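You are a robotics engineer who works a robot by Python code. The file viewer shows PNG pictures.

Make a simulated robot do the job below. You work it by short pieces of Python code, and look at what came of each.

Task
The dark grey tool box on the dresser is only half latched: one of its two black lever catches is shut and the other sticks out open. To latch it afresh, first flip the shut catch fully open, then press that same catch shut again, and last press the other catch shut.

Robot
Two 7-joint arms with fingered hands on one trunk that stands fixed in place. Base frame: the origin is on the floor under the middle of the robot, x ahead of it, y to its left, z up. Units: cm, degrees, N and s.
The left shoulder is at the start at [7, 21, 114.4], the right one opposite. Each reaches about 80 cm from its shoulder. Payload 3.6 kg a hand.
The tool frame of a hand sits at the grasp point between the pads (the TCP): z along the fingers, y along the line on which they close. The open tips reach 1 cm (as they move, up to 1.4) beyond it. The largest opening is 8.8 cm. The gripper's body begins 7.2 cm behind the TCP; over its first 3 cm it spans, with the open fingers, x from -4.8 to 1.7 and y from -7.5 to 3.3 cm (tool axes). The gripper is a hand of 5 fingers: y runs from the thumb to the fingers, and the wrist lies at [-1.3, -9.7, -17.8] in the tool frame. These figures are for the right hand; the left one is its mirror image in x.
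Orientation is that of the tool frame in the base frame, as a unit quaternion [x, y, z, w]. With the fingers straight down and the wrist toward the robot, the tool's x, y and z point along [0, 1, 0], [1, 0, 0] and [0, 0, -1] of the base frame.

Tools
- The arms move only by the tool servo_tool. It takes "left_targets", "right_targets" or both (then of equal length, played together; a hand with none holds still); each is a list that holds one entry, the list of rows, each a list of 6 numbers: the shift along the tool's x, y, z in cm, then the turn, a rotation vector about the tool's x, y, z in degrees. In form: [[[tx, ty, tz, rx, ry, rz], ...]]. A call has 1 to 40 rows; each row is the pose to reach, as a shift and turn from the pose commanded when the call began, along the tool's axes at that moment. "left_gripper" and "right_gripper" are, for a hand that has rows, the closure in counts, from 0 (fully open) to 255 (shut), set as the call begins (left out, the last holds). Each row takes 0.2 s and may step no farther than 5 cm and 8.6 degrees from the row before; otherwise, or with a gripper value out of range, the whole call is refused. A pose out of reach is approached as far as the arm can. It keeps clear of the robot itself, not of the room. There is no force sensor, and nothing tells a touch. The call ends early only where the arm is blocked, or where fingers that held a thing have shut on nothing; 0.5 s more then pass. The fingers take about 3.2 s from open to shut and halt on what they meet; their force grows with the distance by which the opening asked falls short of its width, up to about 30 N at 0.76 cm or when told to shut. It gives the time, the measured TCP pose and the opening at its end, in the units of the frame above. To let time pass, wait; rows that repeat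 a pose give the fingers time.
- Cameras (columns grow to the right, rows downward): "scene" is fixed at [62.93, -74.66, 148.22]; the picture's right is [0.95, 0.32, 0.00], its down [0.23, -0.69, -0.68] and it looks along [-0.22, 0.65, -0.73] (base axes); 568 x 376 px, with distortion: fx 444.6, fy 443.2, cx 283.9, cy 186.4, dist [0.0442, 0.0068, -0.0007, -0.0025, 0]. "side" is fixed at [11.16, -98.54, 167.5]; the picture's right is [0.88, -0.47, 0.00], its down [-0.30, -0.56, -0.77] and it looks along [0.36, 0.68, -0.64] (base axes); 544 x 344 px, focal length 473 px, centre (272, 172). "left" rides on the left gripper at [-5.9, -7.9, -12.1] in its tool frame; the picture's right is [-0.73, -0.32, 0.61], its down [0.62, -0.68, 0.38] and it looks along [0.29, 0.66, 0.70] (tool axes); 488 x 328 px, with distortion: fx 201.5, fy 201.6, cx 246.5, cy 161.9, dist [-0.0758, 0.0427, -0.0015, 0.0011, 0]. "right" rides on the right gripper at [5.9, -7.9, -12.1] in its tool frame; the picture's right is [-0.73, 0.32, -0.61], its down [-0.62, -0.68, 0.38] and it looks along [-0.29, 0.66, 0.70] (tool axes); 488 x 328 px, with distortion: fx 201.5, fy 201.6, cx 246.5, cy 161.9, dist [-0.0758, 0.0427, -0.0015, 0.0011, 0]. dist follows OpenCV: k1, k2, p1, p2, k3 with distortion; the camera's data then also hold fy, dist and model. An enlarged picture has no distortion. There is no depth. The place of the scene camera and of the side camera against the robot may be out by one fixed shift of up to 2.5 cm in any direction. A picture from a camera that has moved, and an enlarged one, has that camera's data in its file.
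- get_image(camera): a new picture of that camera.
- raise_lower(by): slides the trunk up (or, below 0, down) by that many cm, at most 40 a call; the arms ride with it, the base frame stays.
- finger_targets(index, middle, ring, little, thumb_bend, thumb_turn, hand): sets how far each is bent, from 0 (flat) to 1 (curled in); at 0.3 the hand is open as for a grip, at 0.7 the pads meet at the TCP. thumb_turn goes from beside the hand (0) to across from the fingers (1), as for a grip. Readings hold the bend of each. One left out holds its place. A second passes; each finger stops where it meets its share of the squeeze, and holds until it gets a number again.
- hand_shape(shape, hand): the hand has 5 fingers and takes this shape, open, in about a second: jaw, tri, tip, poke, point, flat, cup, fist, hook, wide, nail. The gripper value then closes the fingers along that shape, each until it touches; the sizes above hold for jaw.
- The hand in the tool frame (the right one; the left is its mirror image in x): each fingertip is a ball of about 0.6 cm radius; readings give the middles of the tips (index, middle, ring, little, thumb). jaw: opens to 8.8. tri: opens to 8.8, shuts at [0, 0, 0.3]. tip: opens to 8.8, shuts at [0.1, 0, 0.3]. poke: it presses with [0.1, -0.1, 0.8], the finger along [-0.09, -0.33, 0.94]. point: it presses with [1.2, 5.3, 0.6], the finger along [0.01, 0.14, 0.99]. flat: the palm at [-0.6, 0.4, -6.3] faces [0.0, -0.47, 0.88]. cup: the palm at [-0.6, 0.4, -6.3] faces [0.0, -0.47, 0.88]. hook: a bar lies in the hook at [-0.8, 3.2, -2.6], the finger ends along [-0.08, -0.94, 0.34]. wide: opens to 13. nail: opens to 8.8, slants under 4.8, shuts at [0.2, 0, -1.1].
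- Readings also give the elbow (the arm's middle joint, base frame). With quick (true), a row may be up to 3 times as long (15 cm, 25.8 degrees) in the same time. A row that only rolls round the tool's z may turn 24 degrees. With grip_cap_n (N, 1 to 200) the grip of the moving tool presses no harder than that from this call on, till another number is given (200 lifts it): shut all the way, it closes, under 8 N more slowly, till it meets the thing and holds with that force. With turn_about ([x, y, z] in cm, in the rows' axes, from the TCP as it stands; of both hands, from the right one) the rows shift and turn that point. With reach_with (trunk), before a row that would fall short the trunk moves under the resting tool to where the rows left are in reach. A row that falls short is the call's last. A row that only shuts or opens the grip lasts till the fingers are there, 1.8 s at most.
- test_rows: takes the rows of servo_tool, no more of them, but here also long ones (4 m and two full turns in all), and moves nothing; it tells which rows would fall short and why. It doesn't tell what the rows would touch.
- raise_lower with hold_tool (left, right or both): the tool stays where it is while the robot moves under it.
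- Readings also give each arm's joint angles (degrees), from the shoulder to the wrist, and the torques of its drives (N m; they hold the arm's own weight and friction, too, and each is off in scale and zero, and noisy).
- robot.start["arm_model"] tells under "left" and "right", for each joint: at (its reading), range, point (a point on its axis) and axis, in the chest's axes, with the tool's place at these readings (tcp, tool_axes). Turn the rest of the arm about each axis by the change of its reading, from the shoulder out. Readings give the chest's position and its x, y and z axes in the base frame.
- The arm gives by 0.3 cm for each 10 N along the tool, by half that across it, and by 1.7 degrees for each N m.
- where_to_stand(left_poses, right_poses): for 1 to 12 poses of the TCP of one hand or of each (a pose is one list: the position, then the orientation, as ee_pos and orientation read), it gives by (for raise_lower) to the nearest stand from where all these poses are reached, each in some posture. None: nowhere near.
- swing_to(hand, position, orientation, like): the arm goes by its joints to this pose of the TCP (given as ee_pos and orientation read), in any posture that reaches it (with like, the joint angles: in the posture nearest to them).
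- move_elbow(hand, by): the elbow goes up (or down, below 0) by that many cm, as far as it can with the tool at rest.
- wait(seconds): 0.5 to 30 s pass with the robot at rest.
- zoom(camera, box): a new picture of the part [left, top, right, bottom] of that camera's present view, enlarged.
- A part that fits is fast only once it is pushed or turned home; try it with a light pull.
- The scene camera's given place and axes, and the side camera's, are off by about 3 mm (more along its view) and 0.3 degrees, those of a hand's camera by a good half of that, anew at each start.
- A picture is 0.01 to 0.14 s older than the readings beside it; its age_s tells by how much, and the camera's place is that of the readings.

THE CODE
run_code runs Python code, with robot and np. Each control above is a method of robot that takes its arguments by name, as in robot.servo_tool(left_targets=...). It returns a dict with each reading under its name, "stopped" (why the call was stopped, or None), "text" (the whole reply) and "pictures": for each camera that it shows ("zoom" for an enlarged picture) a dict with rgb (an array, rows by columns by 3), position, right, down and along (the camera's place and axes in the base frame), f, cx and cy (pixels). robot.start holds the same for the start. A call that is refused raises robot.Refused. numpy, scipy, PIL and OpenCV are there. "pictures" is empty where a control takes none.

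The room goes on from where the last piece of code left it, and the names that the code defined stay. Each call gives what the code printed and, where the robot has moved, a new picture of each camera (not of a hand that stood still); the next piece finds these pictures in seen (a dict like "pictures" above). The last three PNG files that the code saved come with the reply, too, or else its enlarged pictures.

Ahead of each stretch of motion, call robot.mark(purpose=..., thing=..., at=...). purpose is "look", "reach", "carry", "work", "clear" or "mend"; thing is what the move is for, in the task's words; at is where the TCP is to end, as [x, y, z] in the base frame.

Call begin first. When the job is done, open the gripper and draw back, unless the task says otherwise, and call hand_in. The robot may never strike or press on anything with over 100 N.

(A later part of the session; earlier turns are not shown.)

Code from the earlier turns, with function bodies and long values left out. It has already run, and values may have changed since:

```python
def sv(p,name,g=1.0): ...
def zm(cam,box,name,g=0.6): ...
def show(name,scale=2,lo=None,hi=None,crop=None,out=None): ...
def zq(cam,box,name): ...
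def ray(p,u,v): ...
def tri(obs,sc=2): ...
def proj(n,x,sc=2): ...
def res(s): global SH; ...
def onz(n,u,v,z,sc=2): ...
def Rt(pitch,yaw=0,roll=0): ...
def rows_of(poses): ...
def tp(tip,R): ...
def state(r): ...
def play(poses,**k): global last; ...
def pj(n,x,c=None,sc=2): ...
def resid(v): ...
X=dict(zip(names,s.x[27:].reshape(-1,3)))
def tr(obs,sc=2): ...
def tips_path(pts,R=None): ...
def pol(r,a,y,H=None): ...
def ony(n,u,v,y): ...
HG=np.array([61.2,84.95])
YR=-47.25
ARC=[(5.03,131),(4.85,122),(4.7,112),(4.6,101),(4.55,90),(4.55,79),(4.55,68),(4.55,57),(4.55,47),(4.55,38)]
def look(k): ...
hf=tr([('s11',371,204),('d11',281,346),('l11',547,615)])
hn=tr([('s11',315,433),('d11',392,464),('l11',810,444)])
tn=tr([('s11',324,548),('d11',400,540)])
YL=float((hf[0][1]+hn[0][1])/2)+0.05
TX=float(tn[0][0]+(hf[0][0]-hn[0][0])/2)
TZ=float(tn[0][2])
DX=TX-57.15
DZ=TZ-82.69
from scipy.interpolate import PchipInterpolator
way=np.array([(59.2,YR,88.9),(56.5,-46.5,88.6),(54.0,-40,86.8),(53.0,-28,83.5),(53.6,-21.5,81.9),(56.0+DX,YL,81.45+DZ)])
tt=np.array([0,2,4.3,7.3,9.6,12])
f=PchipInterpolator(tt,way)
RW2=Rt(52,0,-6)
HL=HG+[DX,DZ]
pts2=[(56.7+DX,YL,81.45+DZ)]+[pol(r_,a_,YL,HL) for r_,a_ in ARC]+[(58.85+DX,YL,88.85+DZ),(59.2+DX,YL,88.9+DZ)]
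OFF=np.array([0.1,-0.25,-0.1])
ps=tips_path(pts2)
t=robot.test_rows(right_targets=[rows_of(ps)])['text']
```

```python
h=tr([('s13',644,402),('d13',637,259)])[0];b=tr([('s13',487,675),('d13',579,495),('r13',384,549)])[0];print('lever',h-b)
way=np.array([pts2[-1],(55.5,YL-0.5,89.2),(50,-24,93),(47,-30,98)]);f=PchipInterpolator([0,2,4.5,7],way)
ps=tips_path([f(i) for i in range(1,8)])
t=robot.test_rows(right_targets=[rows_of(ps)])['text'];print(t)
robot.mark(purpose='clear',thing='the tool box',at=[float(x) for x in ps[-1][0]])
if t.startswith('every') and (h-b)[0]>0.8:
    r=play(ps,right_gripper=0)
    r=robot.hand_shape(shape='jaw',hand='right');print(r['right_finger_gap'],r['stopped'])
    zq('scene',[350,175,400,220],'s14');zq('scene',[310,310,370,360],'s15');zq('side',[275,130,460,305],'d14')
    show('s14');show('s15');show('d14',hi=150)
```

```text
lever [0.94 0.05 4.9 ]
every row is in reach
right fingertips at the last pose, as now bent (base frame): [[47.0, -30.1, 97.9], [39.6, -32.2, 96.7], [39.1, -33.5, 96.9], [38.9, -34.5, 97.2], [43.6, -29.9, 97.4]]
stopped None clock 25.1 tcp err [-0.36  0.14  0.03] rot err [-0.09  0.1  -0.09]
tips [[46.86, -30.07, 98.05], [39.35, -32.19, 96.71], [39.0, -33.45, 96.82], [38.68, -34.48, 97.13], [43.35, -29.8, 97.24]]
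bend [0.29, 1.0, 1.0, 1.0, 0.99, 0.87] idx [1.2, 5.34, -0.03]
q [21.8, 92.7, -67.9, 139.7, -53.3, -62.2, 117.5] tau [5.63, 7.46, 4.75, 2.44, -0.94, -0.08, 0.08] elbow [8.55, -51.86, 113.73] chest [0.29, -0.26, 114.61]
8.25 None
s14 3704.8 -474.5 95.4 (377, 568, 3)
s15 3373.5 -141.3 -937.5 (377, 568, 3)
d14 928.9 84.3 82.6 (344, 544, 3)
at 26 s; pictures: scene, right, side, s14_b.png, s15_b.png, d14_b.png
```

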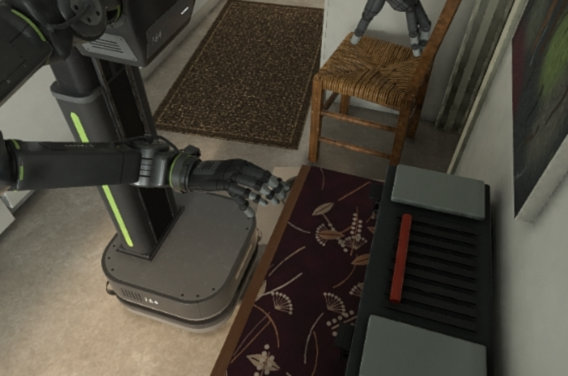

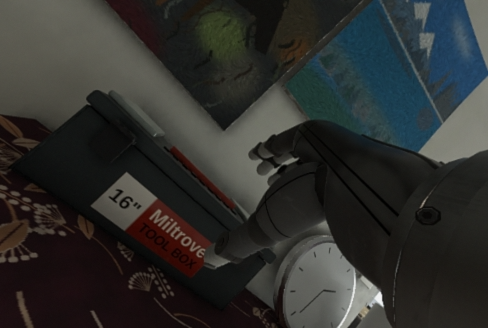

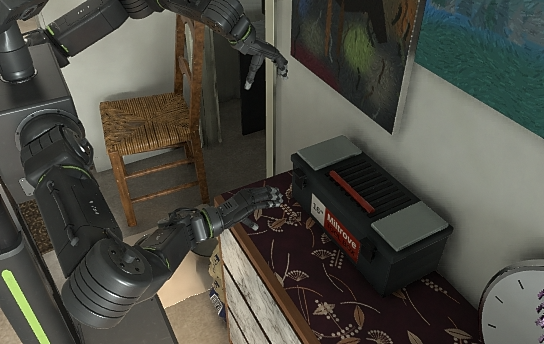

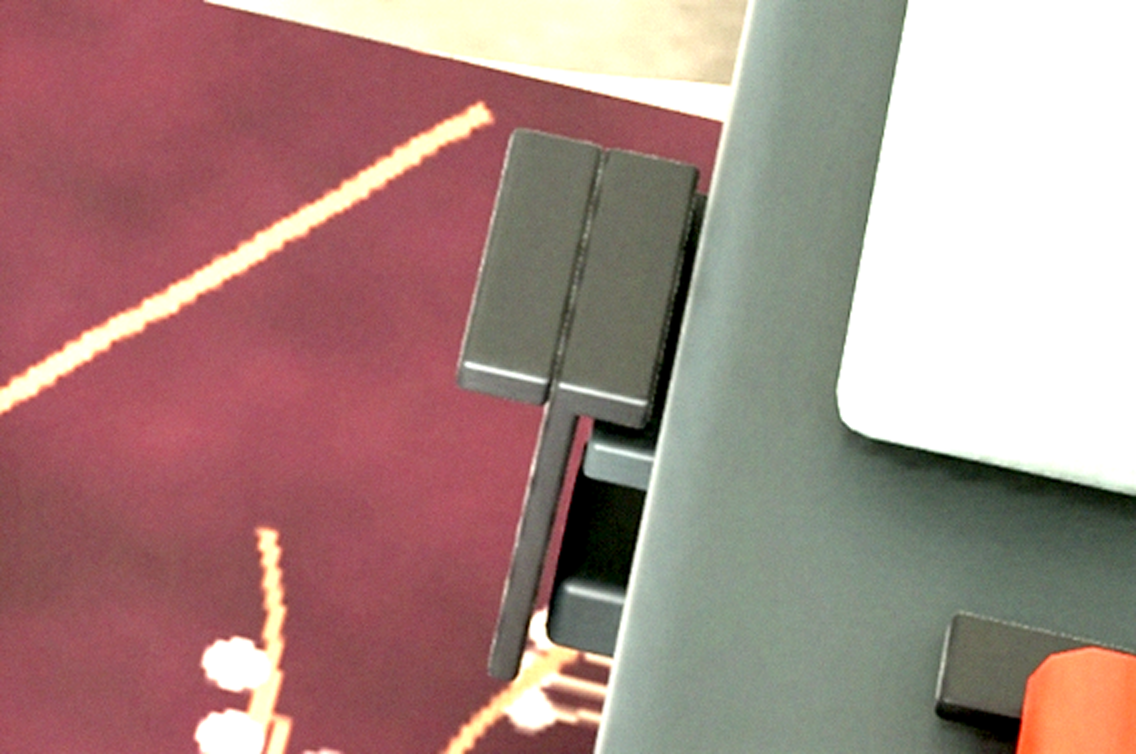

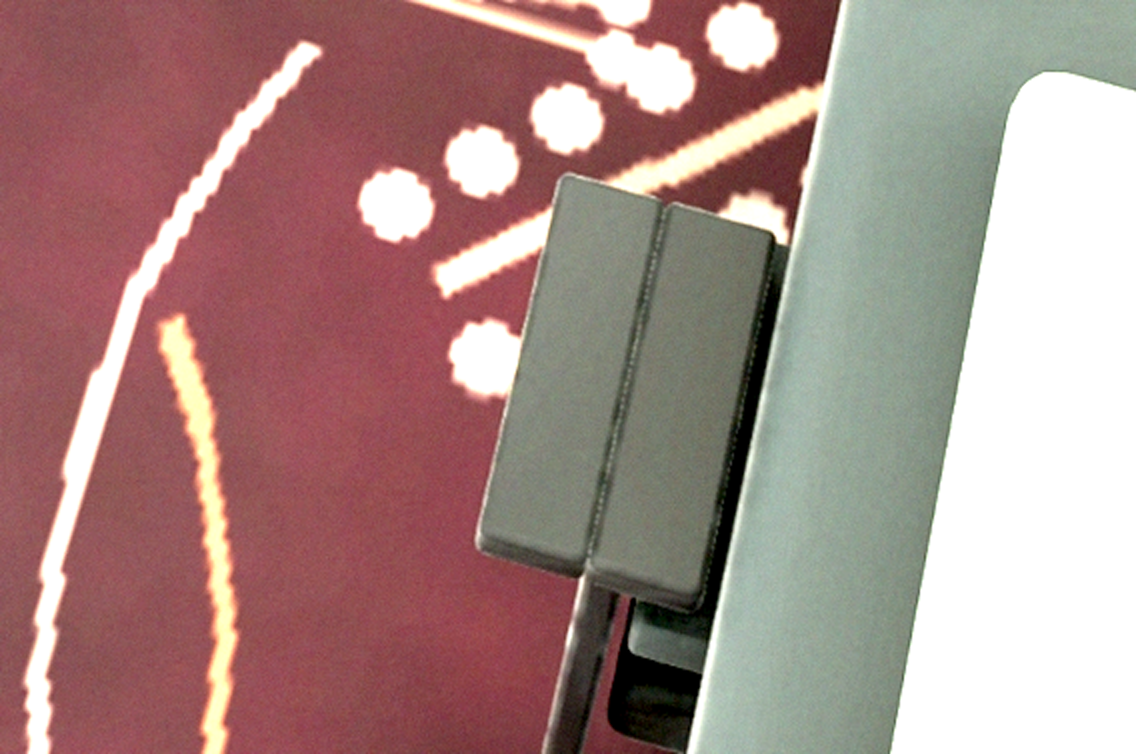

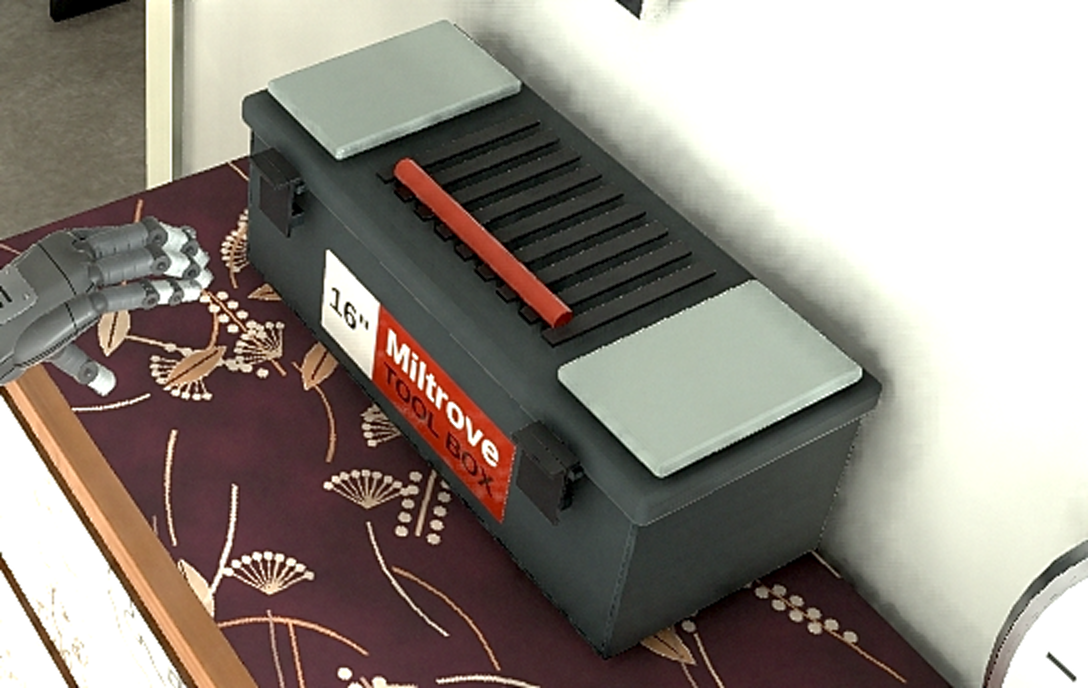

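Request:
hand_in()

```text
Handed in.
```

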